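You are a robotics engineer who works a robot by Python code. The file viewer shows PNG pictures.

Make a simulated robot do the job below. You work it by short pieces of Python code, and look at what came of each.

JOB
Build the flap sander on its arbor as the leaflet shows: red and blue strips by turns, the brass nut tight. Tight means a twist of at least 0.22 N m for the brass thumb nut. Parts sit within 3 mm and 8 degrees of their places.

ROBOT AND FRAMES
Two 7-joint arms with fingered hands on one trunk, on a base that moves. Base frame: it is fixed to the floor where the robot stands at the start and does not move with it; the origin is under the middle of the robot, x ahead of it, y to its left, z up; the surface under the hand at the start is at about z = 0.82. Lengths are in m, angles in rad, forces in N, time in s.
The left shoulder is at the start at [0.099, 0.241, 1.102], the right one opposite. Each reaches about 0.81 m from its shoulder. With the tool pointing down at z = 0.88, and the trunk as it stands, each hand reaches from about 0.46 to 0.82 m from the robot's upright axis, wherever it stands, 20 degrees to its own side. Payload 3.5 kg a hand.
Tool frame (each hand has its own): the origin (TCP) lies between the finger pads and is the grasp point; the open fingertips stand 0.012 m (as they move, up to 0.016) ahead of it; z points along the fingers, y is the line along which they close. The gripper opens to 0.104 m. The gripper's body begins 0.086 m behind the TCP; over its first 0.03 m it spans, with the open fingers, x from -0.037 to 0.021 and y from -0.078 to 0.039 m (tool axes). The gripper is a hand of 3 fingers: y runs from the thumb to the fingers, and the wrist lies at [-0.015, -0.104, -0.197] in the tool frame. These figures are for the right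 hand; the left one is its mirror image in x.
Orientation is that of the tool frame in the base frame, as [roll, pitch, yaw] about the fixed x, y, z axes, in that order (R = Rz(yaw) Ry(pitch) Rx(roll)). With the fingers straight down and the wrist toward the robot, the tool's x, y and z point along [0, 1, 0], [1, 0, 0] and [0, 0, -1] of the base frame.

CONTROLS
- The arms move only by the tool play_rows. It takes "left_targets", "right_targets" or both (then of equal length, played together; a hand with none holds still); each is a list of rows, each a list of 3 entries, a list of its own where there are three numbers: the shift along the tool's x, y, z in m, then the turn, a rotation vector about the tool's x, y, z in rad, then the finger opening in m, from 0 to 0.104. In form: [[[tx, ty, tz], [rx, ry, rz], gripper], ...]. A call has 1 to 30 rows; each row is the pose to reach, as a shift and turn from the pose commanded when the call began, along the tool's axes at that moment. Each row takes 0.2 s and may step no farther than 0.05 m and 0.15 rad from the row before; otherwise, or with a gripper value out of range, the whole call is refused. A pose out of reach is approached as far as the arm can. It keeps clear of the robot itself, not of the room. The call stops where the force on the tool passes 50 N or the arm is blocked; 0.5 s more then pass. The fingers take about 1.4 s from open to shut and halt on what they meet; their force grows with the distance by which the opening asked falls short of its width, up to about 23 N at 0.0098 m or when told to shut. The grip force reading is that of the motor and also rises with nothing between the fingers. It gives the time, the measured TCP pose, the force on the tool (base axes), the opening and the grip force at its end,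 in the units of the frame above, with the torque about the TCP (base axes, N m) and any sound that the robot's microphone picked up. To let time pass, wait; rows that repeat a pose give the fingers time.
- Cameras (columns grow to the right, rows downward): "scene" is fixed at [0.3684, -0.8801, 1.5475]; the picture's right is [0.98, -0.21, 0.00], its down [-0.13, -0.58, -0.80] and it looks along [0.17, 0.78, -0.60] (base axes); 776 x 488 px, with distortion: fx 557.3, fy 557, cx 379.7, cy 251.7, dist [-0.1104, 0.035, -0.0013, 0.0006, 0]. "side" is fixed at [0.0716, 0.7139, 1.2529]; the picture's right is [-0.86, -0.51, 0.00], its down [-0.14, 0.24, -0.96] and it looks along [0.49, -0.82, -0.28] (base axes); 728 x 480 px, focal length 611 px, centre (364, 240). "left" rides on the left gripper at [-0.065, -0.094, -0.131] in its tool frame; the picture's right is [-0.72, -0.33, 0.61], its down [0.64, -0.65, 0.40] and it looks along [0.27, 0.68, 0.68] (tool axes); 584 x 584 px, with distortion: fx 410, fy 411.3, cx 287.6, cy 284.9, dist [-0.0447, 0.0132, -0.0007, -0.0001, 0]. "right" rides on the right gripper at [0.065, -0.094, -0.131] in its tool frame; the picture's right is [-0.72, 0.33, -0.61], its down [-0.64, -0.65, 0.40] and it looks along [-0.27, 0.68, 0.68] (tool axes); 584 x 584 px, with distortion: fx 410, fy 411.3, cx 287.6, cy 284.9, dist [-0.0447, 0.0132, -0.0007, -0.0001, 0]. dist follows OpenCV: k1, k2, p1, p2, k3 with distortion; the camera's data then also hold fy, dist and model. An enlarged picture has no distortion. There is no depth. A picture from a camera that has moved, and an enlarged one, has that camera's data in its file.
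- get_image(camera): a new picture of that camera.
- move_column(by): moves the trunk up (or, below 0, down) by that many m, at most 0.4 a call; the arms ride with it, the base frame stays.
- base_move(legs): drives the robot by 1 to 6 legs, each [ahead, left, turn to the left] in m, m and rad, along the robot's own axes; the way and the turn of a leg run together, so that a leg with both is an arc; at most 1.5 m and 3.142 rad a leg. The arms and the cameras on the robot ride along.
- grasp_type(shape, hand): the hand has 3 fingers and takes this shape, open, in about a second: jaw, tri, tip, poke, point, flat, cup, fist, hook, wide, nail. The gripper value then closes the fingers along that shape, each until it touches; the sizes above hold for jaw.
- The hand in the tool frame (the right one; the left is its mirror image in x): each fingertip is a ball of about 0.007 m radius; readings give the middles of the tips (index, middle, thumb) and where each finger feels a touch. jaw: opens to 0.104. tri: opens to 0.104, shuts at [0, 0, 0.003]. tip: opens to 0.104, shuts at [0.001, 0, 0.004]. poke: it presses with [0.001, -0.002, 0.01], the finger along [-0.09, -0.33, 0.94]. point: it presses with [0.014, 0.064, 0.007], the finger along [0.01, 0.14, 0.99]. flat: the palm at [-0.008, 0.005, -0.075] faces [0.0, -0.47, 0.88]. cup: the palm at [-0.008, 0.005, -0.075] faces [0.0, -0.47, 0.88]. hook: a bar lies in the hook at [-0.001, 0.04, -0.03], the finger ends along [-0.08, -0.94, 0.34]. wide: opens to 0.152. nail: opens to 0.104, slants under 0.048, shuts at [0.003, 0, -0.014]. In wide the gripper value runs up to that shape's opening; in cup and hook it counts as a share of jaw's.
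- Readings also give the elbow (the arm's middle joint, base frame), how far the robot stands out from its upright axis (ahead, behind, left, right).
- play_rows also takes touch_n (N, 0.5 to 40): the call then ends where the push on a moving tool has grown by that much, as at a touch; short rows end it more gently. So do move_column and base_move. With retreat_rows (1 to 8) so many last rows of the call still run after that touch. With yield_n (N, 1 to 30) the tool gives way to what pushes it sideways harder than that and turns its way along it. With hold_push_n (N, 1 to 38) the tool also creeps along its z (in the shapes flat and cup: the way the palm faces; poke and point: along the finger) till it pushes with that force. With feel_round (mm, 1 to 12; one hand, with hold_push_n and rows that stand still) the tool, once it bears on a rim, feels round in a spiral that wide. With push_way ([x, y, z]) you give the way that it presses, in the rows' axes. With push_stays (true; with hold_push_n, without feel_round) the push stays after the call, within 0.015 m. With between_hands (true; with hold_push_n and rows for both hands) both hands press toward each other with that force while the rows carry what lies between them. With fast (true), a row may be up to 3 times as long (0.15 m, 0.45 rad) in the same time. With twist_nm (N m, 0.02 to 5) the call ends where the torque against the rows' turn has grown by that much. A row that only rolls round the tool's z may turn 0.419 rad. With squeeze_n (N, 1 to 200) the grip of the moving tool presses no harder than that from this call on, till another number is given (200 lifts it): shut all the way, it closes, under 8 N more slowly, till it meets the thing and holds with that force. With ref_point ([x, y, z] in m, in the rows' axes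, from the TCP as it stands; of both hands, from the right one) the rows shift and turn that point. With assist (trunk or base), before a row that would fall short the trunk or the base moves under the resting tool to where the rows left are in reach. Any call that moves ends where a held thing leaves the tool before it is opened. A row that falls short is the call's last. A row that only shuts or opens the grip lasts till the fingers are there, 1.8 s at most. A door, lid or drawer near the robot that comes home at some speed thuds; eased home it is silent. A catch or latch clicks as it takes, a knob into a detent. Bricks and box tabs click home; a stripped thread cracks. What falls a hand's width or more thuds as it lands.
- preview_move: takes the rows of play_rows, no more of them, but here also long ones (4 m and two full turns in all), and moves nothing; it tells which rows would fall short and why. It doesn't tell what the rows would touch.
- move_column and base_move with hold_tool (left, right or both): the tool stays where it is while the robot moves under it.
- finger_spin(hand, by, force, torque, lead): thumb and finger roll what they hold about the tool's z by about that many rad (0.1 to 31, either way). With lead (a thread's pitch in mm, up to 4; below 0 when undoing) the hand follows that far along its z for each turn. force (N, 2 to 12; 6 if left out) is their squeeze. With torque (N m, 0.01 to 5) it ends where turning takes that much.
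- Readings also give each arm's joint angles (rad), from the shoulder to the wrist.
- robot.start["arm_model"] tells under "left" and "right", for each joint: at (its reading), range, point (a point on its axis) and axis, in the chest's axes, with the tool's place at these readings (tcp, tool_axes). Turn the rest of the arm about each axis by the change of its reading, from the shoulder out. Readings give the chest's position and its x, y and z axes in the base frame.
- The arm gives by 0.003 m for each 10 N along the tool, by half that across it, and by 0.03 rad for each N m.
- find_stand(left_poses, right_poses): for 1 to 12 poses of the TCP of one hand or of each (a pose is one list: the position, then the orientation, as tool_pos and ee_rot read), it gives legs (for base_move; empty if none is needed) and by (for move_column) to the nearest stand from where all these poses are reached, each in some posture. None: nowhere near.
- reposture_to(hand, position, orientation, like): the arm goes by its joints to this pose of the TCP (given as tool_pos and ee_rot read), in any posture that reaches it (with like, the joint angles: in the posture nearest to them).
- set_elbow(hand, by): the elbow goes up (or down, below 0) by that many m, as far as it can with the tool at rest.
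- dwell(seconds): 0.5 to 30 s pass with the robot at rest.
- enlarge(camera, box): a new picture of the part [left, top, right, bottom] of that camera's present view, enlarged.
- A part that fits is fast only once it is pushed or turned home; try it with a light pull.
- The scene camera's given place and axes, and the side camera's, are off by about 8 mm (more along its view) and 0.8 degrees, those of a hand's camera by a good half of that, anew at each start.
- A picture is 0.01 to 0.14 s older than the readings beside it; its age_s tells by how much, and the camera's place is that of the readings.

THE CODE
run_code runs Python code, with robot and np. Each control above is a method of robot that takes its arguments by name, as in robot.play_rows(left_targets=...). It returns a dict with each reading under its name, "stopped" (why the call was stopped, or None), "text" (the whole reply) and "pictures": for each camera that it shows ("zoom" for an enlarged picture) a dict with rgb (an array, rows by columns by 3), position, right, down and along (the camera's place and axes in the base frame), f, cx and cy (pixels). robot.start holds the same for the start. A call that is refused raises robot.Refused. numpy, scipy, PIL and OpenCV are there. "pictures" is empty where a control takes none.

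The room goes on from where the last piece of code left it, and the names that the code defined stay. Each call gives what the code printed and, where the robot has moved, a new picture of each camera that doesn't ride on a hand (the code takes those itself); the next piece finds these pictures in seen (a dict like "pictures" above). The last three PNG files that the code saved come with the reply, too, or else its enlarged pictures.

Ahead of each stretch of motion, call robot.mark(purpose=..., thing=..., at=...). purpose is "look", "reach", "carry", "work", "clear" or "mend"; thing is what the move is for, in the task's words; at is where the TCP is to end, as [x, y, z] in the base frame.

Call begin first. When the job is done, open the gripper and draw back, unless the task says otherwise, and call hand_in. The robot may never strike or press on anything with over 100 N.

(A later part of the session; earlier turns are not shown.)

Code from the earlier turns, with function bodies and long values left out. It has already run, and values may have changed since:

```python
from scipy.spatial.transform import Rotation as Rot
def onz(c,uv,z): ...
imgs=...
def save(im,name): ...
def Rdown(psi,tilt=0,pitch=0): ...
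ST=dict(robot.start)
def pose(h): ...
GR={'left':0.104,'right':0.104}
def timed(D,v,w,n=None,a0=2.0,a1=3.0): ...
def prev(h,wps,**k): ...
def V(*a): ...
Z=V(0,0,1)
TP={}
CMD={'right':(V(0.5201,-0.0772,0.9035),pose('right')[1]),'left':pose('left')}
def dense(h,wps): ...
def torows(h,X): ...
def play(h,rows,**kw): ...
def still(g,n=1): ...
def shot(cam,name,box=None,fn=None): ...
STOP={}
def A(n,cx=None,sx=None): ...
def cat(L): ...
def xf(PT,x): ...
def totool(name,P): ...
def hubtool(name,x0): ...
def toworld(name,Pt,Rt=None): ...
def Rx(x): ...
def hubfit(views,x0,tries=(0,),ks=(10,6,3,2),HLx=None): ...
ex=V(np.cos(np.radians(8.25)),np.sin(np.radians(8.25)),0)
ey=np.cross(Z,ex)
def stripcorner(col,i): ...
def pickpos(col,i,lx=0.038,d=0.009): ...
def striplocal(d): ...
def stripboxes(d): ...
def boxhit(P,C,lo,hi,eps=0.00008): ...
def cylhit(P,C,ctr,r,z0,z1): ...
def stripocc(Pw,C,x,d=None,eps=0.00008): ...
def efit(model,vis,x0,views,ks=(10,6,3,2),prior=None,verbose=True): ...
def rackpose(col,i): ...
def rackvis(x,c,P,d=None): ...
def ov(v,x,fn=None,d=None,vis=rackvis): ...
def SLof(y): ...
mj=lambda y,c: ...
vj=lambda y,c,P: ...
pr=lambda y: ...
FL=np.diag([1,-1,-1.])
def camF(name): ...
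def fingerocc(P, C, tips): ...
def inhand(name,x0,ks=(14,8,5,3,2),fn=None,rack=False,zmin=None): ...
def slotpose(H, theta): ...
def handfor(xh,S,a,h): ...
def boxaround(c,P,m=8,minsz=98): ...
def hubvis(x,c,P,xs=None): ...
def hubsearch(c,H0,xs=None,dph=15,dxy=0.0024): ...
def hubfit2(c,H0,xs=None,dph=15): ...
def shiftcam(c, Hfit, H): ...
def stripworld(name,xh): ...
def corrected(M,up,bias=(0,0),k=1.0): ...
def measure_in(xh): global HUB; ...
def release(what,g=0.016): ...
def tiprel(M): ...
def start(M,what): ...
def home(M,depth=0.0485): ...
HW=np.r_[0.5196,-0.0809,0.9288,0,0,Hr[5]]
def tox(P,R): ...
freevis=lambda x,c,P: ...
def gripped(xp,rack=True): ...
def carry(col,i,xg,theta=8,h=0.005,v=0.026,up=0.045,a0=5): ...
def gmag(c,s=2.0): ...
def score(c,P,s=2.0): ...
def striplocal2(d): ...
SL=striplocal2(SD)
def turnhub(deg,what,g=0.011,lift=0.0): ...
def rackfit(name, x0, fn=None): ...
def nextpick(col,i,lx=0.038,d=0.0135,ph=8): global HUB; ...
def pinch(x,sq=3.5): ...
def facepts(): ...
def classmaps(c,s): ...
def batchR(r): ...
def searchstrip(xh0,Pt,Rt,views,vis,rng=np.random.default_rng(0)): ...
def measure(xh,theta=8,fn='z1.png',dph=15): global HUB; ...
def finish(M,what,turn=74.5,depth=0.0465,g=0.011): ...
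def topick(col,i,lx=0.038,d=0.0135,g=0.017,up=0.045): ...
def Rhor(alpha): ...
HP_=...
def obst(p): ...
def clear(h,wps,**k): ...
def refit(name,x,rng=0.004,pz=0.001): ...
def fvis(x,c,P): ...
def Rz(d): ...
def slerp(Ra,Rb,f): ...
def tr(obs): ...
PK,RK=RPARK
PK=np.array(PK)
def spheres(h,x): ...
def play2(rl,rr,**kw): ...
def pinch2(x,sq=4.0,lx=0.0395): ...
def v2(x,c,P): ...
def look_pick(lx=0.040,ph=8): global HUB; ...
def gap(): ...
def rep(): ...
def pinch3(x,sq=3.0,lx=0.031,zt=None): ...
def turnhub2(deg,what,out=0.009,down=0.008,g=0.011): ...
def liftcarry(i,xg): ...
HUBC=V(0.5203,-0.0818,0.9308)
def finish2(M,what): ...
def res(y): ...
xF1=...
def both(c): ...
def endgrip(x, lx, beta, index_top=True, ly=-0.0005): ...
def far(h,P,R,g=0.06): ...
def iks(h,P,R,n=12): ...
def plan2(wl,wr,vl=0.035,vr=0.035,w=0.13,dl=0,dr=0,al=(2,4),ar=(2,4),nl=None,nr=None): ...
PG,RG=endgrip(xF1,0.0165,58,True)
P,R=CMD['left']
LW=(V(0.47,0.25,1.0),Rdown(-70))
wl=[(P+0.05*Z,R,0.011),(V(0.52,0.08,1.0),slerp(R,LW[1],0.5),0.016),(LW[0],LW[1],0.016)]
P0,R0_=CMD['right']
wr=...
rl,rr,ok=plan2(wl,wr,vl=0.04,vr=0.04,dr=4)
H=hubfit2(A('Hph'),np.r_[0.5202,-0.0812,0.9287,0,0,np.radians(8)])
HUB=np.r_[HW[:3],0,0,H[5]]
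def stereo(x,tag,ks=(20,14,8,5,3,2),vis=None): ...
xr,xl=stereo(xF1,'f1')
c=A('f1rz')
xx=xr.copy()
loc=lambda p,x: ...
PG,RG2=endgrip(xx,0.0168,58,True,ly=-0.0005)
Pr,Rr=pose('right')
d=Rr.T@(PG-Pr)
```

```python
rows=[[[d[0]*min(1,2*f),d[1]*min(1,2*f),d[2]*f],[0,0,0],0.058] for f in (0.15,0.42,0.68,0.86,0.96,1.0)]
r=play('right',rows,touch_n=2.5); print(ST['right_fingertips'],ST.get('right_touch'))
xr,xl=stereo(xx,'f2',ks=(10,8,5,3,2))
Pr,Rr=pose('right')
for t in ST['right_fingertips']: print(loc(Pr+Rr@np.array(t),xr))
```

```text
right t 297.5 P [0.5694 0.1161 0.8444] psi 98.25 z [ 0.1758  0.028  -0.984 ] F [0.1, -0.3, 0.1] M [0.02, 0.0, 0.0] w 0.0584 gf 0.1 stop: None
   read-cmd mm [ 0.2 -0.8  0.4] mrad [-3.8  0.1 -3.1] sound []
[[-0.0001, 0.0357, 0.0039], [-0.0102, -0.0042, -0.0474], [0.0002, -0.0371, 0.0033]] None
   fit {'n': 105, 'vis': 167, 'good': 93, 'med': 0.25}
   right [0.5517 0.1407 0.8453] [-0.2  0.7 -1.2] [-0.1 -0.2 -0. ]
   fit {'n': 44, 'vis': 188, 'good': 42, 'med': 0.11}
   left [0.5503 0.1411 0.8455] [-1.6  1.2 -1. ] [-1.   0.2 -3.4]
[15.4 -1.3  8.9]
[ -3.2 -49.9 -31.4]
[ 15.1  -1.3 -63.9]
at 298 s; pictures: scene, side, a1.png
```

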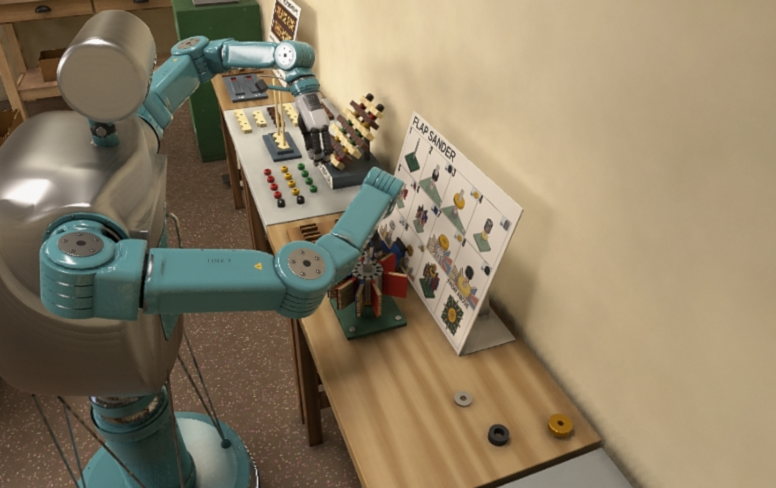

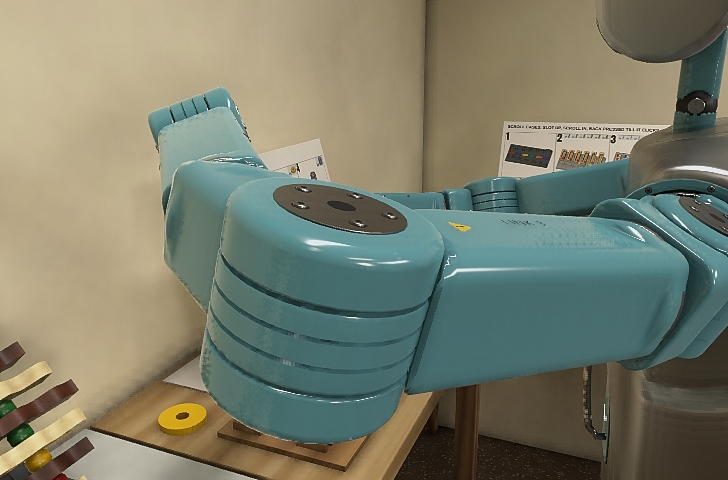

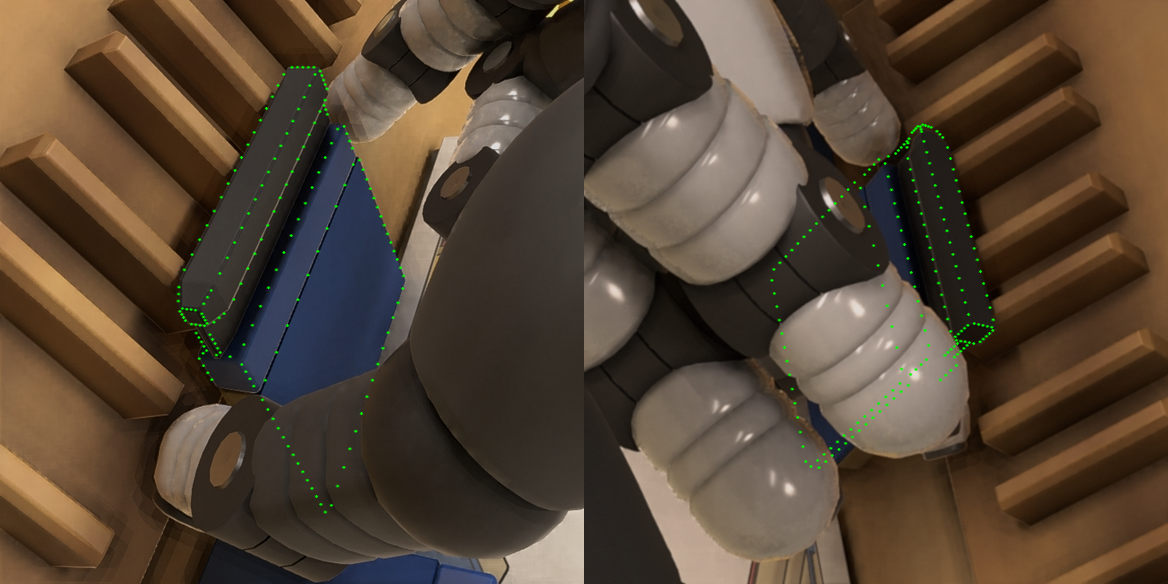

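```python
r=play('right',[[[-0.0003,0.0005,0.0011],[0,0,0],0.0]]*3,squeeze_n=3.5); print(ST['right_fingertips'],ST.get('right_touch'))
t=ST.get('right_touch'); assert t and t[0] is not None and t[2] is not None
print('span',t[0][1]-t[2][1])
assert abs(t[0][1]-t[2][1]-0.049)<0.003 and ST['right_gripper_force']>2.3
P,R=CMD['right']; u=Z-0.3*ex
robot.mark(purpose='mend',thing='fallen blue strip, lying',at=(P+0.016*u).tolist())
r=play('right',[[(R.T@(h*u)).tolist(),[0,0,0],0.0] for h in (0.002,0.005,0.010,0.016)]); print(ST['right_fingertips'],ST.get('right_touch'))
x0=xr.copy(); x0[:3]+=0.016*u
xr,xl=stereo(x0,'f3')
Pr,Rr=pose('right')
for t in ST['right_touch']:
    if t: print(loc(Pr+Rr@np.array(t),xr))
```

```text
right t 298.6 P [0.57   0.1165 0.8434] psi 98.25 z [ 0.1758  0.028  -0.984 ] F [-0.2, -1.3, 0.0] M [0.0, -0.02, 0.01] w 0.0468 gf 4.2 stop: None
   read-cmd mm [ 0.4 -1.   0.4] mrad [-3.8  0.1 -3.1] sound []
[[0.0, 0.0305, 0.0043], [-0.0093, -0.0038, -0.0489], [0.0007, -0.0301, 0.0025]] [[-0.0003, 0.025, 0.0037], None, [0.0002, -0.0248, 0.0031]]
span 0.0498
right t 299.9 P [0.5659 0.1149 0.858 ] psi 98.20 z [ 0.1759  0.0279 -0.984 ] F [0.1, 0.5, 0.0] M [0.02, -0.02, 0.02] w 0.0455 gf 3.4 stop: None
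   read-cmd mm [ 1.1 -1.9 -1. ] mrad [-3.8  0.1 -4.1] sound []
[[0.0, 0.0305, 0.0043], [-0.0096, -0.0036, -0.0539], [0.0007, -0.0301, 0.0025]] [[-0.0001, 0.0255, 0.0035], None, [-0.0006, -0.0246, 0.0038]]
   fit {'n': 91, 'vis': 167, 'good': 86, 'med': 0.36}
   right [0.5488 0.1383 0.8609] [ 1.8 -1.7 -0.3] [0.9 0.7 2.5]
   fit {'n': 59, 'vis': 189, 'good': 55, 'med': 0.37}
   left [0.547  0.1381 0.8623] [ 0.  -1.9  1. ] [1.8 0.1 2.5]
[15.6 -0.3 -0. ]
[ 16.3  -1.  -50.1]
at 300 s; pictures: scene, side, a1.png
```

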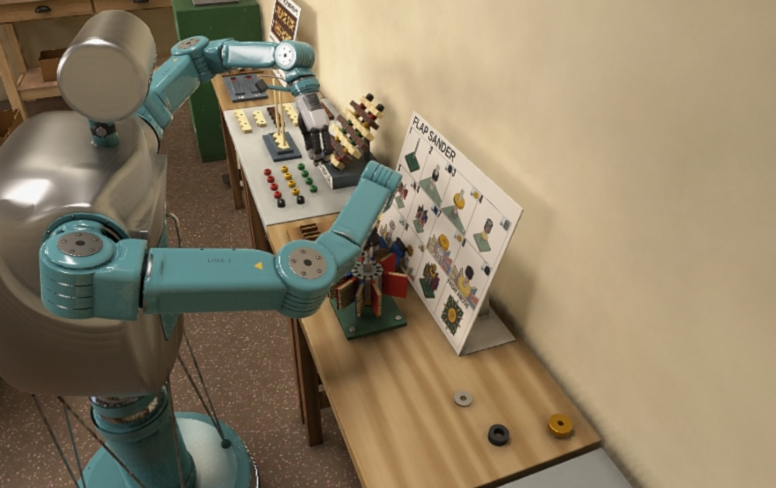

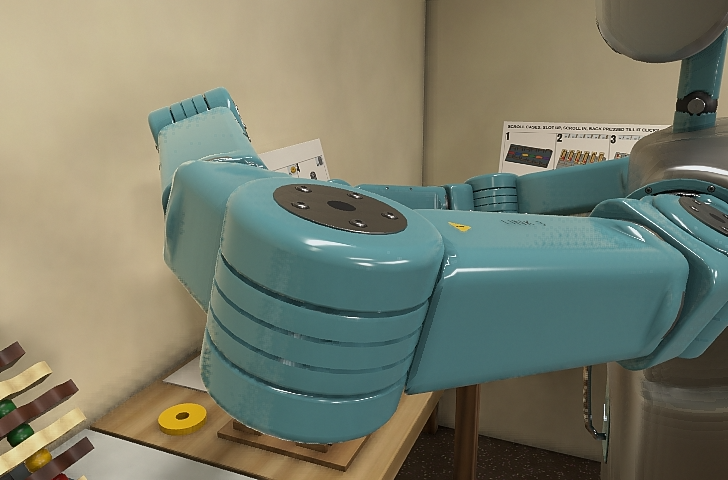

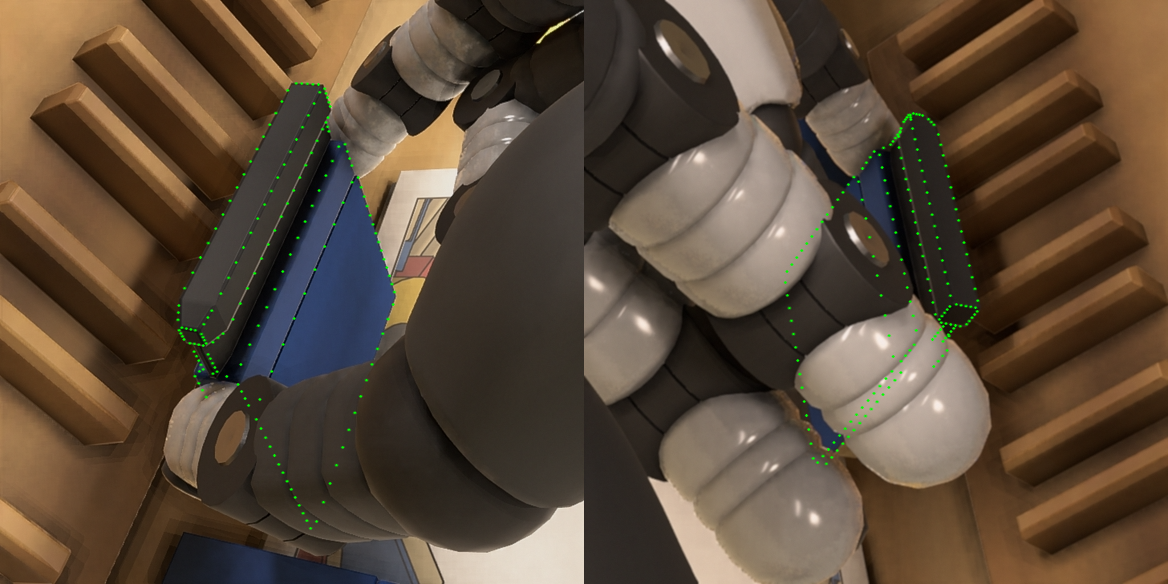

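```python
SIN=(Rr.T@(xr[:3]-Pr),Rr.T@Rx(xr)); print(SIN)
P,R=CMD['right']
for th,T in ((-11,V(0.50,0.12,1.07)),(0,V(0.48,0.13,1.07)),(-20,V(0.51,0.10,1.06)),(-30,V(0.52,0.08,1.05))):
    RH=Rz(th)@SIN[1].T
    wps=[(P+V(-0.012,0,0.05),R),(V(0.53,0.11,0.99),slerp(R,RH,0.3)),(T+V(0.005,0,-0.005),slerp(R,RH,0.75)),(T,RH)]
    print('theta',th,'wrist',np.round(T+RH@V(-0.015,-0.104,-0.197),3)); prev('right',wps,v=0.025,w=0.1); clear('right',wps)
    for o in iks('right',T,RH,3)[:1]: print('    ',round(o[0],2),np.round(o[1],2),np.round(o[2],2))
    O=T+RH@SIN[0]; RL=Rz(th)@FL; TL=O+Rz(th)@V(0.033,0,0.0035-0.016)
    for o in iks('left',TL,RL,3)[:1]: print('    L',round(o[0],2),np.round(o[1],2),np.round(o[2],2))
    X=timed(dense('right',wps),0.025,0.1)
    print('    to waiting left',min((round(float(np.linalg.norm(p-q)-r-s),3),n,m) for x_ in X for p,r,n in spheres('left',np.r_[CMD['left'][0],0,0,0]) for q,s,m in spheres('right',x_)))
```

```text
(array([ 0.0129,  0.0256, -0.0052]), array([[-0.8189,  0.5738, -0.0087],
       [-0.0021,  0.0122,  0.9999],
       [ 0.5739,  0.8189, -0.0088]]))
theta -11 wrist [ 0.369 -0.029  0.968]
21 rows
every row is in reach
right fingertips at the last pose, as now bent (base frame): [[0.504, 0.123, 1.1], [0.468, 0.076, 1.067], [0.503, 0.122, 1.039]]
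   clearance {'wheel': (np.float64(0.032), 'cam'), 'arbor': (np.float64(0.068), 'cam'), 'leaflet': (np.float64(0.049), 'fingers'), 'table': (np.float64(0.05), 'fingers')}
     0.54 [ 0.74  0.14 -0.97  1.97  1.73  0.37 -1.4 ] [ 0.26 -0.26  0.85]
    L 0.48 [ 2.19  0.6  -1.61  1.35  2.38 -1.44 -0.96] [0.34 0.39 1.2 ]
    to waiting left (0.046, 'fingers', 'fingers')
theta 0 wrist [ 0.379 -0.041  0.968]
21 rows
every row is in reach
right fingertips at the last pose, as now bent (base frame): [[0.483, 0.134, 1.1], [0.457, 0.081, 1.067], [0.482, 0.132, 1.039]]
   clearance {'wheel': (np.float64(0.029), 'wrist'), 'arbor': (np.float64(0.068), 'cam'), 'leaflet': (np.float64(0.049), 'fingers'), 'table': (np.float64(0.05), 'fingers')}
     0.55 [ 0.76  0.18 -0.96  1.96  1.5   0.23 -1.01] [ 0.27 -0.27  0.85]
    L 0.6 [ 2.08  0.73 -1.41  1.57  2.19 -1.41 -0.64] [0.33 0.42 1.18]
    to waiting left (0.042, 'fingers', 'tip')
theta -20 wrist [ 0.357 -0.026  0.958]
22 rows
every row is in reach
right fingertips at the last pose, as now bent (base frame): [[0.514, 0.103, 1.09], [0.471, 0.062, 1.057], [0.513, 0.101, 1.029]]
   clearance {'wheel': (np.float64(0.032), 'cam'), 'arbor': (np.float64(0.068), 'cam'), 'leaflet': (np.float64(0.049), 'fingers'), 'table': (np.float64(0.05), 'fingers')}
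     0.53 [ 0.69  0.14 -0.98  1.98  1.71  0.5  -1.5 ] [ 0.25 -0.26  0.84]
    L 0.46 [ 2.14  0.47 -1.59  1.2   2.4  -1.53 -1.11] [0.36 0.35 1.2 ]
    to waiting left (0.046, 'fingers', 'fingers')
theta -30 wrist [ 0.347 -0.018  0.948]
23 rows
every row is in reach
right fingertips at the last pose, as now bent (base frame): [[0.524, 0.082, 1.08], [0.475, 0.049, 1.047], [0.523, 0.081, 1.019]]
   clearance {'wheel': (np.float64(0.032), 'cam'), 'arbor': (np.float64(0.068), 'cam'), 'leaflet': (np.float64(0.049), 'fingers'), 'table': (np.float64(0.05), 'fingers')}
     0.54 [ 1.28  0.28 -1.62  1.97 -1.18 -1.31  1.74] [ 0.36 -0.3   0.96]
    L 0.37 [ 2.15  0.32 -1.69  1.01  2.49 -1.61 -1.33] [0.38 0.31 1.2 ]
    to waiting left (0.047, 'fingers', 'fingers')
at 300 s; pictures: scene, side
```

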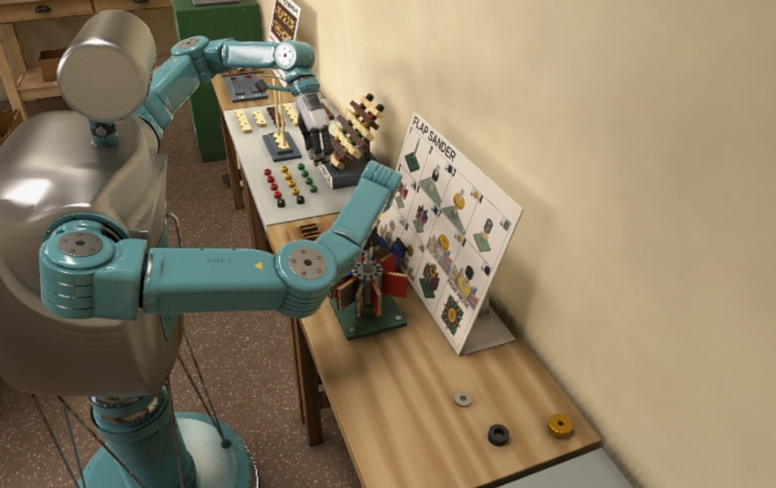

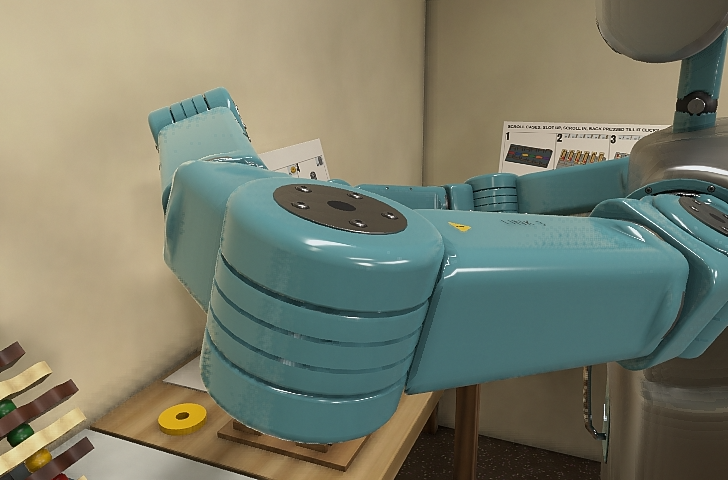

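```python
def handover_plan(th,tilt,T,off=0.065):
    Rs=Rz(th)@Rot.from_rotvec([-np.radians(tilt),0,0]).as_matrix(); RH=Rs@SIN[1].T
    P,R=CMD['right']
    wr=[(P+V(-0.012,0,0.045),R),((P+T)/2+V(0,0,0.045),slerp(R,RH,0.35)),(T,slerp(R,RH,0.8)),(T,RH)]
    O=T+RH@SIN[0]; RL=Rs@FL; TL=O+Rs@V(0.033,0,0.0035-0.016)
    P,R=CMD['left']; E=TL+off*Rs[:,2]
    wl=[(P+V(0,0.01,0.08),slerp(R,RL,0.4),0.016),(E+0.04*Rs[:,2]+V(0,0.02,0),RL),(E,RL)]
    print('wrist',np.round(T+RH@V(-0.015,-0.104,-0.197),3))
    for o in iks('right',T,RH,3)[:1]: print('    R',round(o[0],2),np.round(o[1],2),np.round(o[2],2))
    for o in iks('left',TL,RL,3)[:1]: print('    L',round(o[0],2),np.round(o[1],2),np.round(o[2],2))
    n=len(timed(dense('right',wr),0.022,0.095,None,3,4))
    return plan2(wl,wr,nl=n+1,nr=n,ar=(3,4),al=(3,4))
for a in ((-5,25,V(0.49,0.15,1.03)),(-10,20,V(0.495,0.14,1.03))): rl,rr,ok=handover_plan(*a)
```

```text
wrist [ 0.373 -0.039  1.01 ]
    R 0.36 [ 1.34  0.35 -1.45  2.04  2.5   0.64 -1.73] [ 0.36 -0.32  0.98]
    L 0.38 [ 1.77  0.92 -1.3   1.54  2.48 -1.26 -1.08] [0.3  0.46 1.11]
rows {'left': 20, 'right': 19}
every row is in reach
   clearance {'wheel': (np.float64(0.222), 'fingers'), 'arbor': (np.float64(0.27), 'fingers'), 'leaflet': (np.float64(0.136), 'palm'), 'table': (np.float64(0.192), 'fingers')}
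   clearance {'wheel': (np.float64(0.032), 'cam'), 'arbor': (np.float64(0.068), 'cam'), 'leaflet': (np.float64(0.049), 'fingers'), 'table': (np.float64(0.05), 'fingers')}
   hands apart (-0.003, 'strip', 'tip') 17
wrist [ 0.362 -0.035  0.993]
    R 0.47 [ 1.16  0.32 -1.35  2.05  2.38  0.67 -1.78] [ 0.34 -0.31  0.94]
    L 0.44 [ 1.81  0.81 -1.3   1.45  2.42 -1.36 -1.08] [0.33 0.44 1.11]
rows {'left': 21, 'right': 20}
every row is in reach
   clearance {'wheel': (np.float64(0.222), 'fingers'), 'arbor': (np.float64(0.253), 'fingers'), 'leaflet': (np.float64(0.123), 'palm'), 'table': (np.float64(0.192), 'fingers')}
   clearance {'wheel': (np.float64(0.032), 'cam'), 'arbor': (np.float64(0.068), 'cam'), 'leaflet': (np.float64(0.049), 'fingers'), 'table': (np.float64(0.05), 'fingers')}
   hands apart (-0.003, 'strip', 'tip') 18
at 300 s; pictures: scene, side
```

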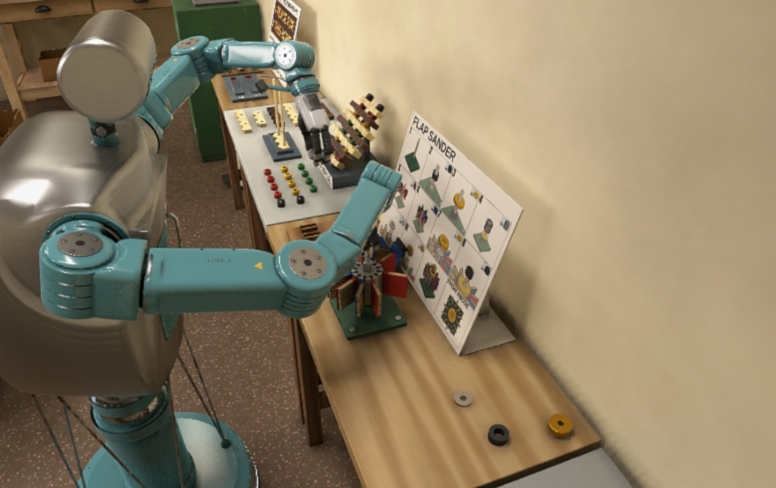

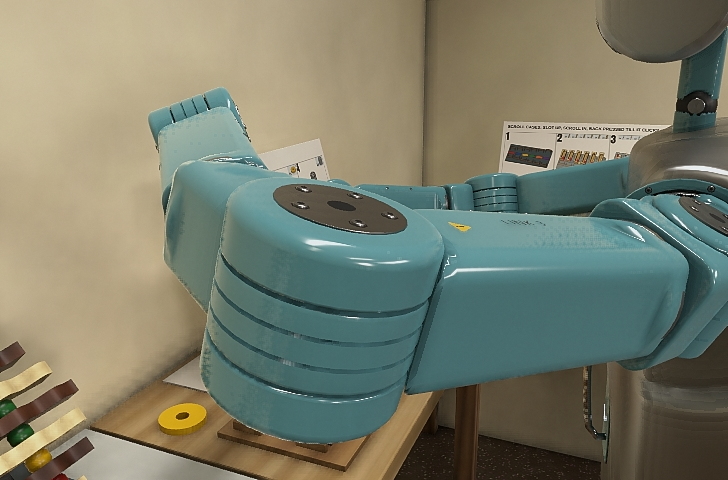

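```python
LHOLD=[False]; RT_=[0.031]
def spheres(h,x):
    R=CMD[h][1]@Rot.from_rotvec(x[3:6]).as_matrix(); L=[(x[:3]+R@(p*(V(-1,1,1) if h=='left' else 1)),r,n) for p,r,n in HP_]
    if h=='left':
        L+=[(x[:3]+R@V(u,v,0.003),0.008,'ltip') for u,v in((-0.006,0.015),(0.011,0.015),(0,-0.015))]
        if LHOLD[0]: L+=[(x[:3]+R@V(u,0,v),0.006,'strip') for u in(-0.03,-0.005,0.02) for v in (-0.008,0.015,0.035)]
    else: L+=[(x[:3]+R@V(0,u,0.003),0.008,'tip') for u in(-RT_[0],RT_[0])]
    return L
rl,rr,ok=handover_plan(-5,25,V(0.49,0.15,1.015)); assert ok
robot.mark(purpose='mend',thing='fallen blue strip, handed to the left hand',at=[0.49,0.15,1.015])
r=play2(rl,rr); print(ST['right_fingertips'],ST.get('right_touch'),ST['right_joint angles'],ST['right_elbow'])
Pr,Rr=pose('right'); x0=tox(Pr+Rr@SIN[0],Rr@SIN[1])
xr,xl=stereo(x0,'f4'); save(imgs['f4l'][1]['rgb'],'a2.png')
```

```text
wrist [ 0.373 -0.039  0.995]
    R 0.27 [ 0.51 -0.13 -0.65  2.02  0.61 -0.54 -0.64] [ 0.2  -0.19  0.83]
    L 0.39 [ 1.74  0.93 -1.31  1.55  2.48 -1.24 -1.11] [0.3  0.47 1.1 ]
rows {'left': 20, 'right': 19}
every row is in reach
   clearance {'wheel': (np.float64(0.222), 'fingers'), 'arbor': (np.float64(0.262), 'fingers'), 'leaflet': (np.float64(0.131), 'palm'), 'table': (np.float64(0.192), 'fingers')}
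   clearance {'wheel': (np.float64(0.032), 'cam'), 'arbor': (np.float64(0.068), 'cam'), 'leaflet': (np.float64(0.049), 'fingers'), 'table': (np.float64(0.05), 'fingers')}
   hands apart (0.02, 'ltip', 'fingers') 19
left t 304.3 P [0.5093 0.1846 1.0827] psi -94.58 z [-0.0334 -0.4161 -0.9087] F [0.1, -0.1, -0.6] M [0.0, 0.0, 0.01] w 0.0166 gf 0.0 stop: None
   read-cmd mm [-3.2  0.4 -1.6] mrad [ 5.7 -0.5  7.3] sound []
right t 304.3 P [0.4902 0.1511 1.0147] psi 84.59 z [ 0.637   0.6833 -0.3569] F [0.8, -0.1, 0.4] M [0.02, 0.02, -0.01] w 0.0454 gf 3.6 stop: None
   read-cmd mm [ 0.2  1.1 -0.3] mrad [-0.3  4.1 -3.5] sound []
[[0.0, 0.0305, 0.0043], [-0.0096, -0.0036, -0.0539], [0.0007, -0.0301, 0.0025]] [[-0.0006, 0.0247, 0.0042], None, [0.0002, -0.0248, 0.003]] [0.737, 0.105, -0.88, 2.028, 0.143, -0.414, 0.098] [0.2653, -0.2533, 0.8462]
   fit {'n': 108, 'vis': 167, 'good': 108, 'med': 0.19}
   right [0.4787 0.1674 1.037 ] [0.7 1.2 0.5] [-1.1 -0.3 -0.5]
   fit {'n': 54, 'vis': 146, 'good': 44, 'med': 0.25}
   left [0.4779 0.1655 1.0356] [-0.1 -0.7 -0.8] [-0.5 -0.  -0.3]
at 304 s; pictures: scene, side, a1.png, a2.png
```

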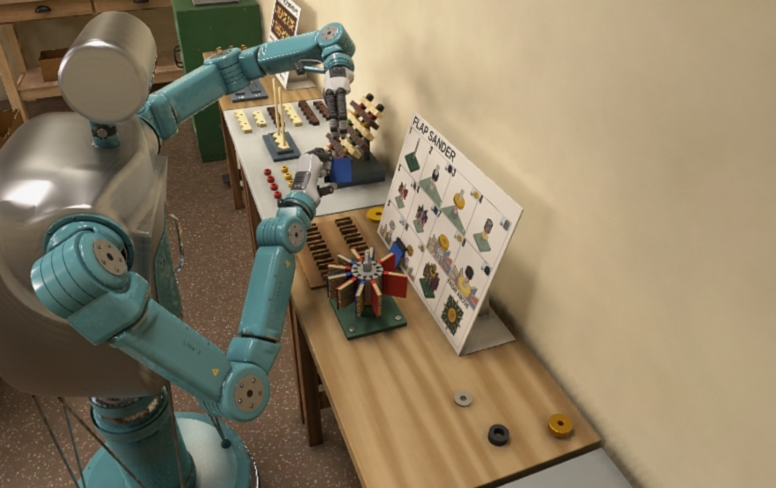

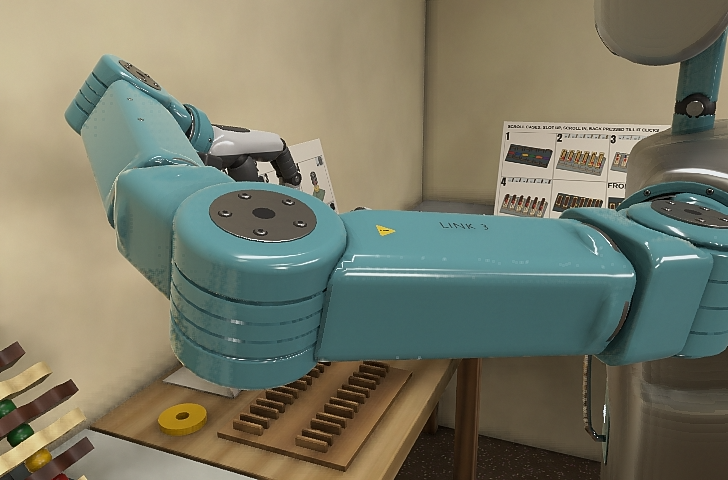

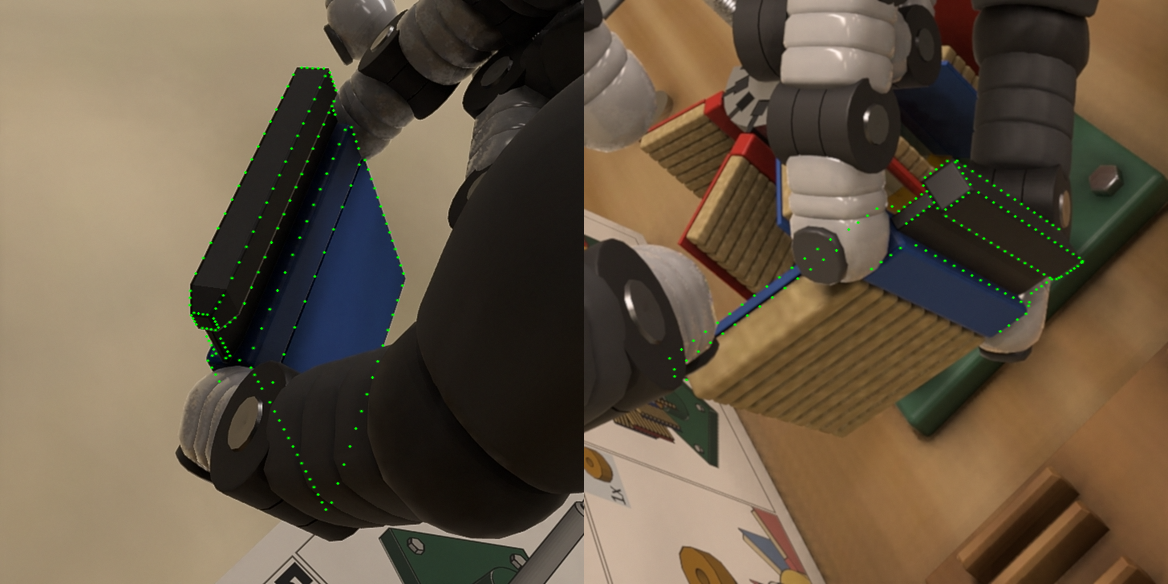

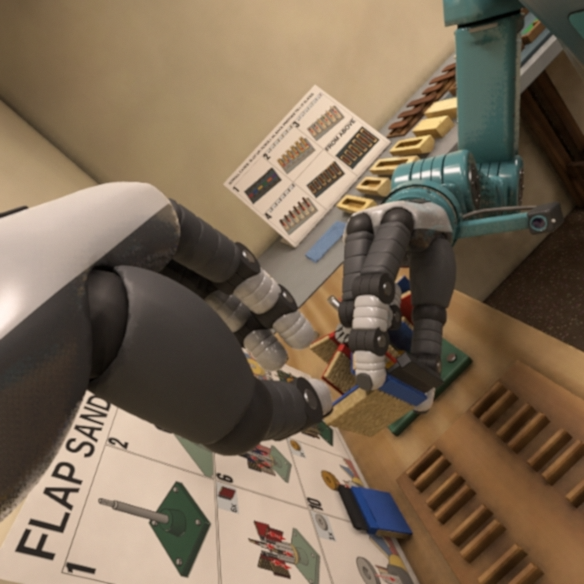

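```python
Pl5,Rl5=TP['c5l']; fl=lambda p: np.round(1000*FL@Rl5.T@(p-Pl5),1)
for nm,obs in dict(idxDIP=[(A('c5c'),(498,162)),(A('c5lz'),(152,180))],idxPIP=[(A('c5c'),(508,100)),(A('c5lz'),(52,68))],thumb=[(A('c5c'),(355,172)),(A('c5lz'),(215,445))]).items():
    p,e=tr(obs); print(nm,fl(p),e)
def segd(a,b,c,d):
    t=np.linspace(0,1,12)[:,None]; return np.linalg.norm((a+t*(b-a))[:,None]-(c+t*(d-c))[None],axis=2).min()
def chains(x,lx,h,dy=0):
    Pr,Rr=pose('right'); T=lambda p:Rx(x).T@(Pr+Rr@np.array(p)-x[:3])
    Rc_={'Ridx':[T((0,0.0305,0.0043)),T((0,0.034,-0.0135)),T((0,0.040,-0.036))],'Rmid':[T((-0.013,0.04,-0.06)),T((-0.013,0.026,-0.0306)),T((-0.011,-0.0015,-0.038))]}
    o=V(lx,dy,0.0035-0.016+h)
    Lc={'Lidx':[o+V(-0.006,-0.0153,-0.004),o+V(-0.006,-0.026,0.010),o+V(-0.005,-0.035,0.030)],'Lth':[o+V(0,0.0159,-0.0034),o+V(0,0.0245,0.017)]}
    return {a+b:round(1000*(min(segd(A_[i],A_[i+1],B_[j],B_[j+1]) for i in range(len(A_)-1) for j in range(len(B_)-1))-0.0145),1) for a,A_ in Rc_.items() for b,B_ in Lc.items()}
for lx in (0.033,0.035,0.037):
    R_=[chains(xr,lx,h) for h in np.arange(0,0.05,0.004)]; print(lx,{k:float(min(r[k] for r in R_)) for k in R_[0]})
Pl,Rl=pose('left'); xh0=tox(FL@Rl.T@(xl[:3]-Pl),FL@Rl.T@Rx(xl)); print(xh0, np.degrees(xh0[3:]))
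xh0r=tox(FL@Rl.T@(xr[:3]-Pl),FL@Rl.T@Rx(xr)); print(xh0r, np.degrees(xh0r[3:]))
```

```text
idxDIP [-14.7 -23.5   9.4] [-0.1  0.2 -0.  -0. ]
idxPIP [-18.1 -31.8  33.9] [-0.   0.1 -0.  -0. ]
thumb [-9.7 26.6 17. ] [-0.1  0.1 -0.  -0. ]
0.033 {'RidxLidx': 3.5, 'RidxLth': 9.5, 'RmidLidx': 8.2, 'RmidLth': 44.3}
0.035 {'RidxLidx': 5.2, 'RidxLth': 11.0, 'RmidLidx': 10.0, 'RmidLth': 45.2}
0.037 {'RidxLidx': 6.8, 'RidxLth': 12.5, 'RmidLidx': 11.9, 'RmidLth': 46.2}
[-0.0298  0.     -0.0518 -0.0142  0.007  -0.0133] [-0.816   0.3987 -0.7607]
[-0.0291  0.0013 -0.0497 -0.0251  0.0011 -0.0179] [-1.4364  0.0642 -1.0282]
at 304 s; pictures: none, as the robot has not moved
```

```python
dx=0.0345+xh0[0]; dz=0.0125-(xh0[2]+0.0005)
rows=[[[dx*min(1,3*f),-0.0003*min(1,3*f),dz*f],[0,0,0],0.016] for f in (0.1,0.3,0.52,0.72,0.87,0.96,1.0)]
r=play('left',rows,touch_n=2.5); print(ST['left_fingertips'],ST.get('left_touch'),ST.get('right_touch'))
shot('left','g1',[230,230,450,450]); xh,im=inhand('g1',V(-0.0345,0,0.0125,-0.014,0.005,-0.013))
xr,_=stereo(xr,'f5',ks=(8,5,3,2)); save(im,'a2.png')
```

```text
left t 307.6 P [0.5113 0.159  1.0227] psi -94.79 z [-0.0362 -0.4186 -0.9075] F [0.0, -0.7, 1.5] M [-0.01, -0.01, -0.02] w 0.0166 gf 0.1 stop: None
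   read-cmd mm [-3.5  1.7 -3.6] mrad [2.8 0.8 3.3] sound []
[[-0.0055, 0.0153, 0.0037], [0.0107, 0.0144, 0.0039], [-0.0009, -0.0156, 0.0031]] None [[0.0002, 0.0254, 0.0036], None, [0.0, -0.0251, 0.0031]]
   fit {'n': 68, 'vis': 131, 'good': 53, 'med': 0.23}
   in hand mm [-34.31  -1.42  10.6 ] deg [-0.54  0.28 -0.54]
   fit {'n': 107, 'vis': 168, 'good': 105, 'med': 0.18}
   right [0.4786 0.1673 1.0365] [-0.1 -0.1 -0.5] [-0.   0.1  0.2]
   fit {'n': 57, 'vis': 146, 'good': 54, 'med': 0.23}
   left [0.4794 0.1659 1.0356] [ 0.7 -1.5 -1.4] [0.4 0.2 0.4]
at 308 s; pictures: scene, side, a1.png, a2.png
```

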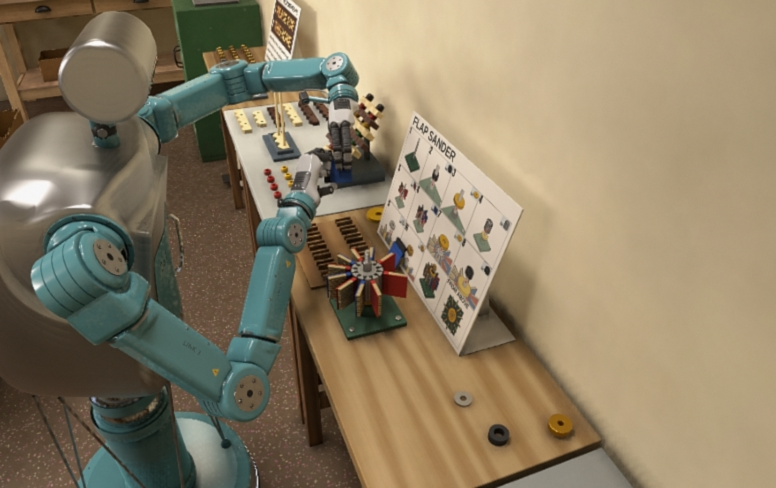

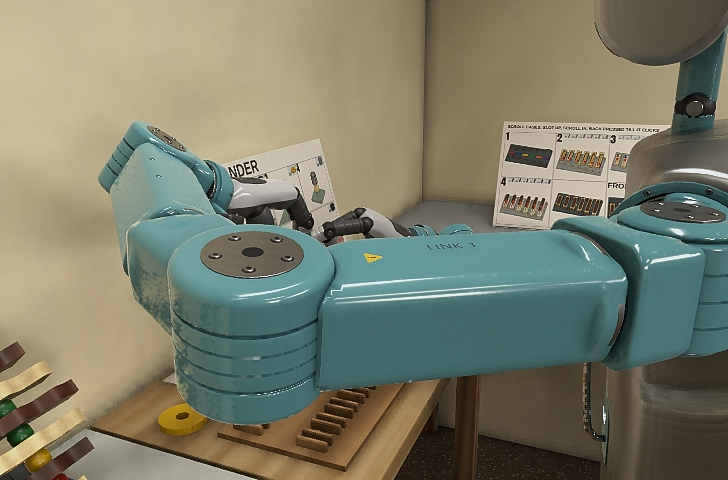

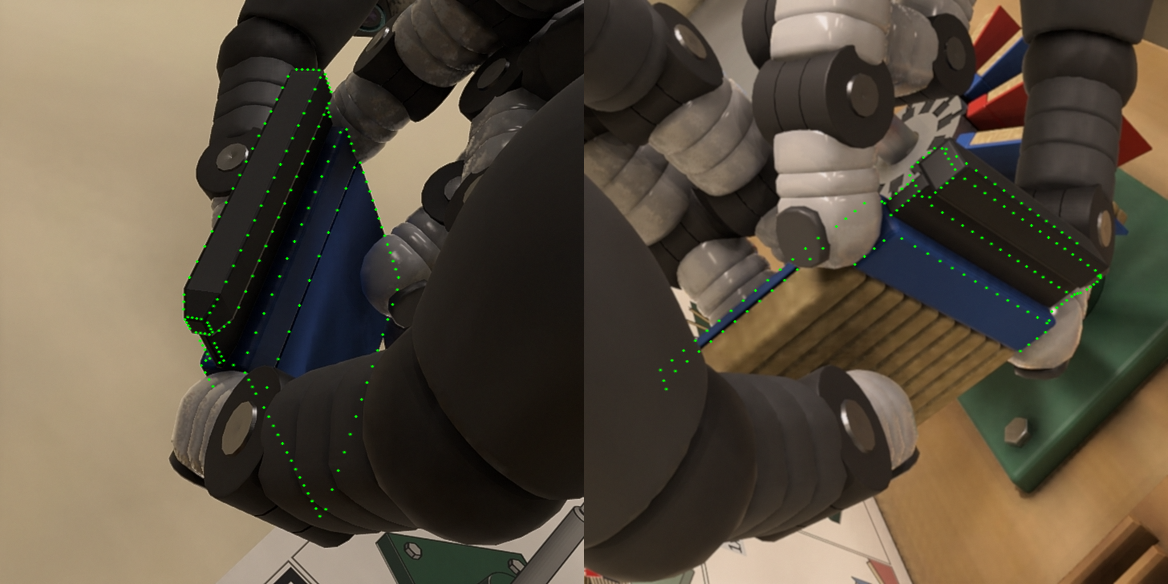

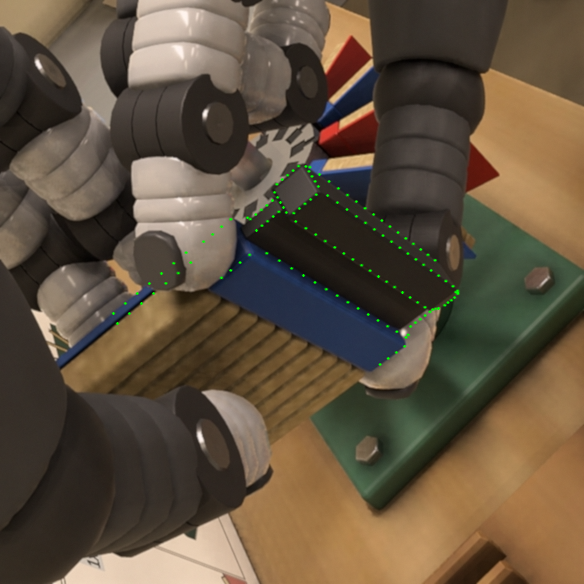

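```python
Pl,Rl=pose('left'); xh2=tox(FL@Rl.T@(_[:3]-Pl),FL@Rl.T@Rx(_)); print(np.round(1000*xh2[:3],1),np.degrees(xh2[3:]))
dy=-(0.5*(xh[1]+xh2[1])+0.034*0.5*(xh[5]+xh2[5])-0.0003); print(dy)
s=[0,float(np.clip(dy,-0.002,0.002)),0.001]
play('left',[[s,[0,0,0],0.0]]*3,squeeze_n=3); rep(); print(ST.get('right_touch'))
t=ST.get('left_touch'); assert t and all(e is not None for e in t) and ST['left_gripper_force']>2
robot.mark(purpose='clear',thing='fallen blue strip',at=CMD['right'][0].tolist())
play('right',still(0.064,2)); print(ST['right_fingertips'],ST.get('right_touch')); rep()
shot('left','g2',[230,230,450,450]); xh,im=inhand('g2',V(-0.0345,0,0.012,-0.01,0.005,0),fn='a2.png')
```

```text
[-32.4  -1.6  13.4] [-0.9064  0.1463 -0.4164]
0.002080733351564736
left t 308.7 P [0.5127 0.1561 1.0237] psi -94.79 z [-0.0362 -0.4186 -0.9075] F [-0.6, 1.2, 0.6] M [0.0, 0.03, -0.02] w 0.006 gf 3.1 stop: None
   read-cmd mm [-1.9  1.1 -2.6] mrad [2.8 0.8 3.3] sound []
   gap 20.4 [[-0.0064, 0.0081, 0.0033], [0.0107, 0.0089, 0.0027], [0.0, -0.012, 0.0032]] [[-0.0061, 0.0015, 0.0037], [0.0115, 0.0031, 0.0039], [0.0006, -0.0057, 0.003]]
[[-0.0001, 0.0247, 0.0049], None, [-0.0008, -0.0247, 0.0028]]
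right t 310.1 P [0.4911 0.1495 1.0154] psi 84.58 z [ 0.6351  0.6855 -0.3562] F [0.1, 0.2, 0.0] M [0.0, 0.0, 0.02] w 0.0661 gf 0.0 stop: None
   read-cmd mm [ 1.1 -0.5  0.4] mrad [ 1.7  5.2 -1.2] sound []
[[0.0008, 0.0391, 0.0037], [-0.0091, -0.0046, -0.0481], [0.0002, -0.0395, 0.0032]] None
   gap 20.1 [[-0.0064, 0.0081, 0.0033], [0.0109, 0.0081, 0.0039], [0.0, -0.012, 0.0032]] [[-0.0059, 0.002, 0.0042], [0.0111, 0.0018, 0.0045], [-0.0003, -0.0065, 0.0034]]
   fit {'n': 72, 'vis': 132, 'good': 69, 'med': 0.22}
   in hand mm [-33.18  -1.66  10.03] deg [1.41 2.11 0.15]
at 310 s; pictures: scene, side, a2.png
```

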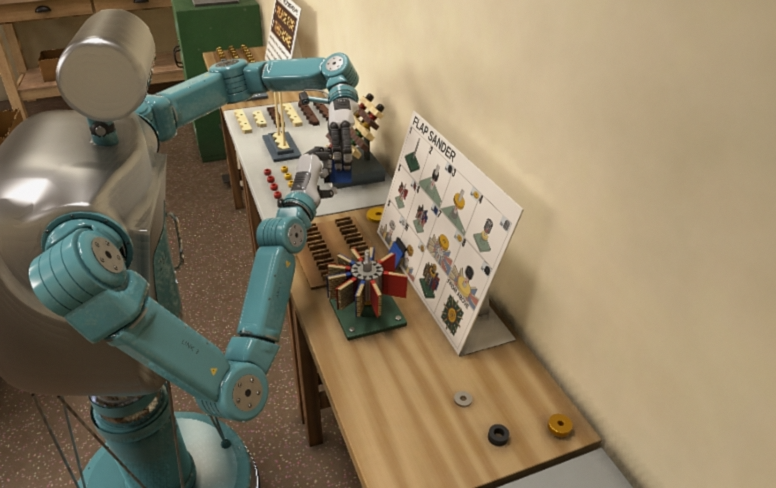

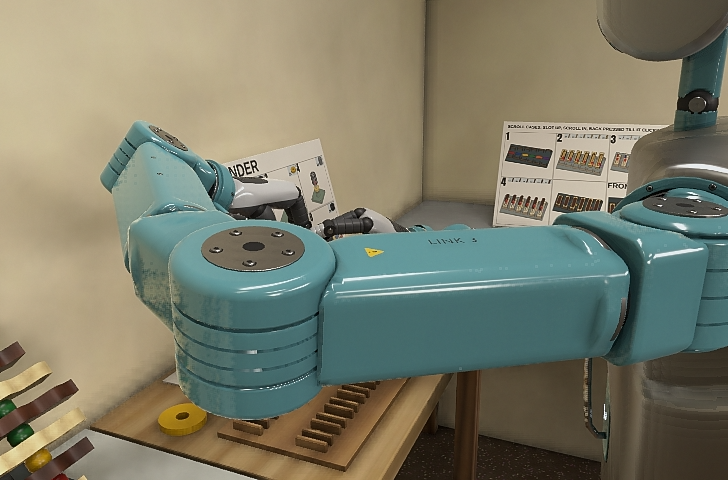

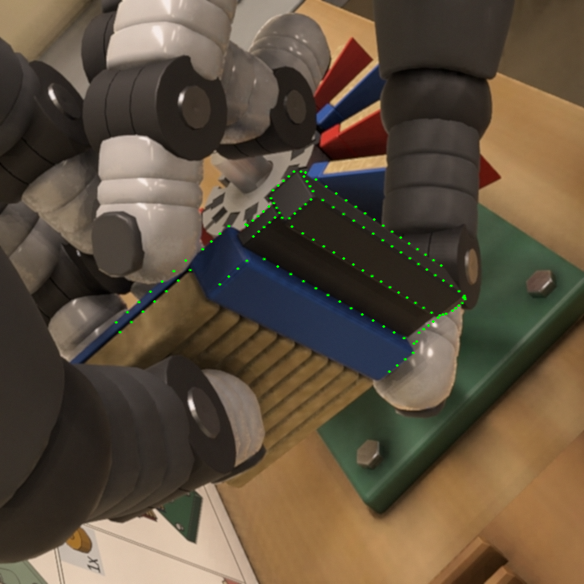

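```python
def tohub_plan(xt,h=0.008):
    a,S=slotpose(np.r_[HUBC,0,0,HUB[5]],8); T,RT=handfor(xt,S,a,h)
    P,R=CMD['left']; zt=T[2]+0.018
    wl=[(P+0.04*R[:,0],R),(P+0.052*R[:,0]+V(0,-0.005,0.005),slerp(R,RT,0.3)),(V(0.572,0.08,zt+0.015),slerp(R,RT,0.85)),(V(0.574,0.0,zt+0.004),RT),(T+0.015*Z+0.004*ey,RT),(T,RT)]
    P,R=CMD['right']
    wr=[(P-0.03*CMD['left'][1][:,0]+V(0,-0.015,0),slerp(R,RK,0.05)),(V(0.475,0.04,1.03),slerp(R,RK,0.4)),(V(0.49,-0.07,1.04),slerp(R,RK,0.7)),(V(0.50,-0.17,1.03),slerp(R,RK,0.92)),(PK,RK,0.06)]
    LHOLD[0]=True; RT_[0]=0.039
    rl,rr,ok=plan2(wl,wr,nl=27,al=(3,5),vr=0.038,dr=2)
    LHOLD[0]=False
    XL=timed(dense('left',wl),1,1,27,3,5) 
    return rl,rr,ok,T
xt=V(-0.0328,0.001,0.012,0.005,0.02,0.0)
rl,rr,ok,T=tohub_plan(xt)
for i,(a,b) in enumerate(zip(rl,rr)): print(i,np.round(CMD['left'][0]+CMD['left'][1]@np.array(a[0]),3),np.round(CMD['right'][0]+CMD['right'][1]@np.array(b[0]),3))
```

```text
rows {'left': 27, 'right': 17}
every row is in reach
   clearance {'wheel': (np.float64(0.058), 'fingers'), 'arbor': (np.float64(0.05), 'fingers'), 'leaflet': (np.float64(0.063), 'palm'), 'table': (np.float64(0.167), 'fingers')}
   clearance {'wheel': (np.float64(0.053), 'wrist'), 'arbor': (np.float64(0.08), 'fingers'), 'leaflet': (np.float64(0.152), 'fingers'), 'table': (np.float64(0.12), 'cam')}
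   hands apart (0.003, 'strip', 'tip') 1
0 [0.517 0.155 1.026] [0.49  0.15  1.015]
1 [0.523 0.154 1.026] [0.49  0.15  1.015]
2 [0.534 0.153 1.026] [0.482 0.146 1.015]
3 [0.547 0.151 1.027] [0.469 0.126 1.017]
4 [0.559 0.149 1.028] [0.466 0.098 1.021]
5 [0.563 0.146 1.029] [0.47  0.07  1.025]
6 [0.566 0.138 1.028] [0.475 0.039 1.029]
7 [0.567 0.129 1.026] [0.48  0.006 1.033]
8 [0.569 0.118 1.022] [ 0.485 -0.03   1.036]
9 [0.57  0.106 1.019] [ 0.489 -0.067  1.037]
10 [0.571 0.093 1.015] [ 0.493 -0.104  1.036]
11 [0.571 0.08  1.012] [ 0.497 -0.14   1.032]
12 [0.572 0.067 1.009] [ 0.499 -0.175  1.02 ]
13 [0.573 0.054 1.007] [ 0.5   -0.204  1.006]
14 [0.573 0.041 1.005] [ 0.5   -0.224  0.995]
15 [0.573 0.028 1.003] [ 0.5   -0.236  0.987]
16 [0.574 0.015 1.002] [ 0.5   -0.24   0.985]
17 [0.574 0.002 1.   ] [ 0.5   -0.24   0.985]
18 [ 0.574 -0.011  0.999] [ 0.5   -0.24   0.985]
19 [ 0.574 -0.024  0.997] [ 0.5   -0.24   0.985]
20 [ 0.574 -0.037  0.996] [ 0.5   -0.24   0.985]
21 [ 0.574 -0.05   0.994] [ 0.5   -0.24   0.985]
22 [ 0.574 -0.061  0.991] [ 0.5   -0.24   0.985]
23 [ 0.574 -0.07   0.987] [ 0.5   -0.24   0.985]
24 [ 0.574 -0.074  0.982] [ 0.5   -0.24   0.985]
25 [ 0.574 -0.076  0.979] [ 0.5   -0.24   0.985]
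26 [ 0.574 -0.077  0.977] [ 0.5   -0.24   0.985]
at 310 s; pictures: scene, side
```

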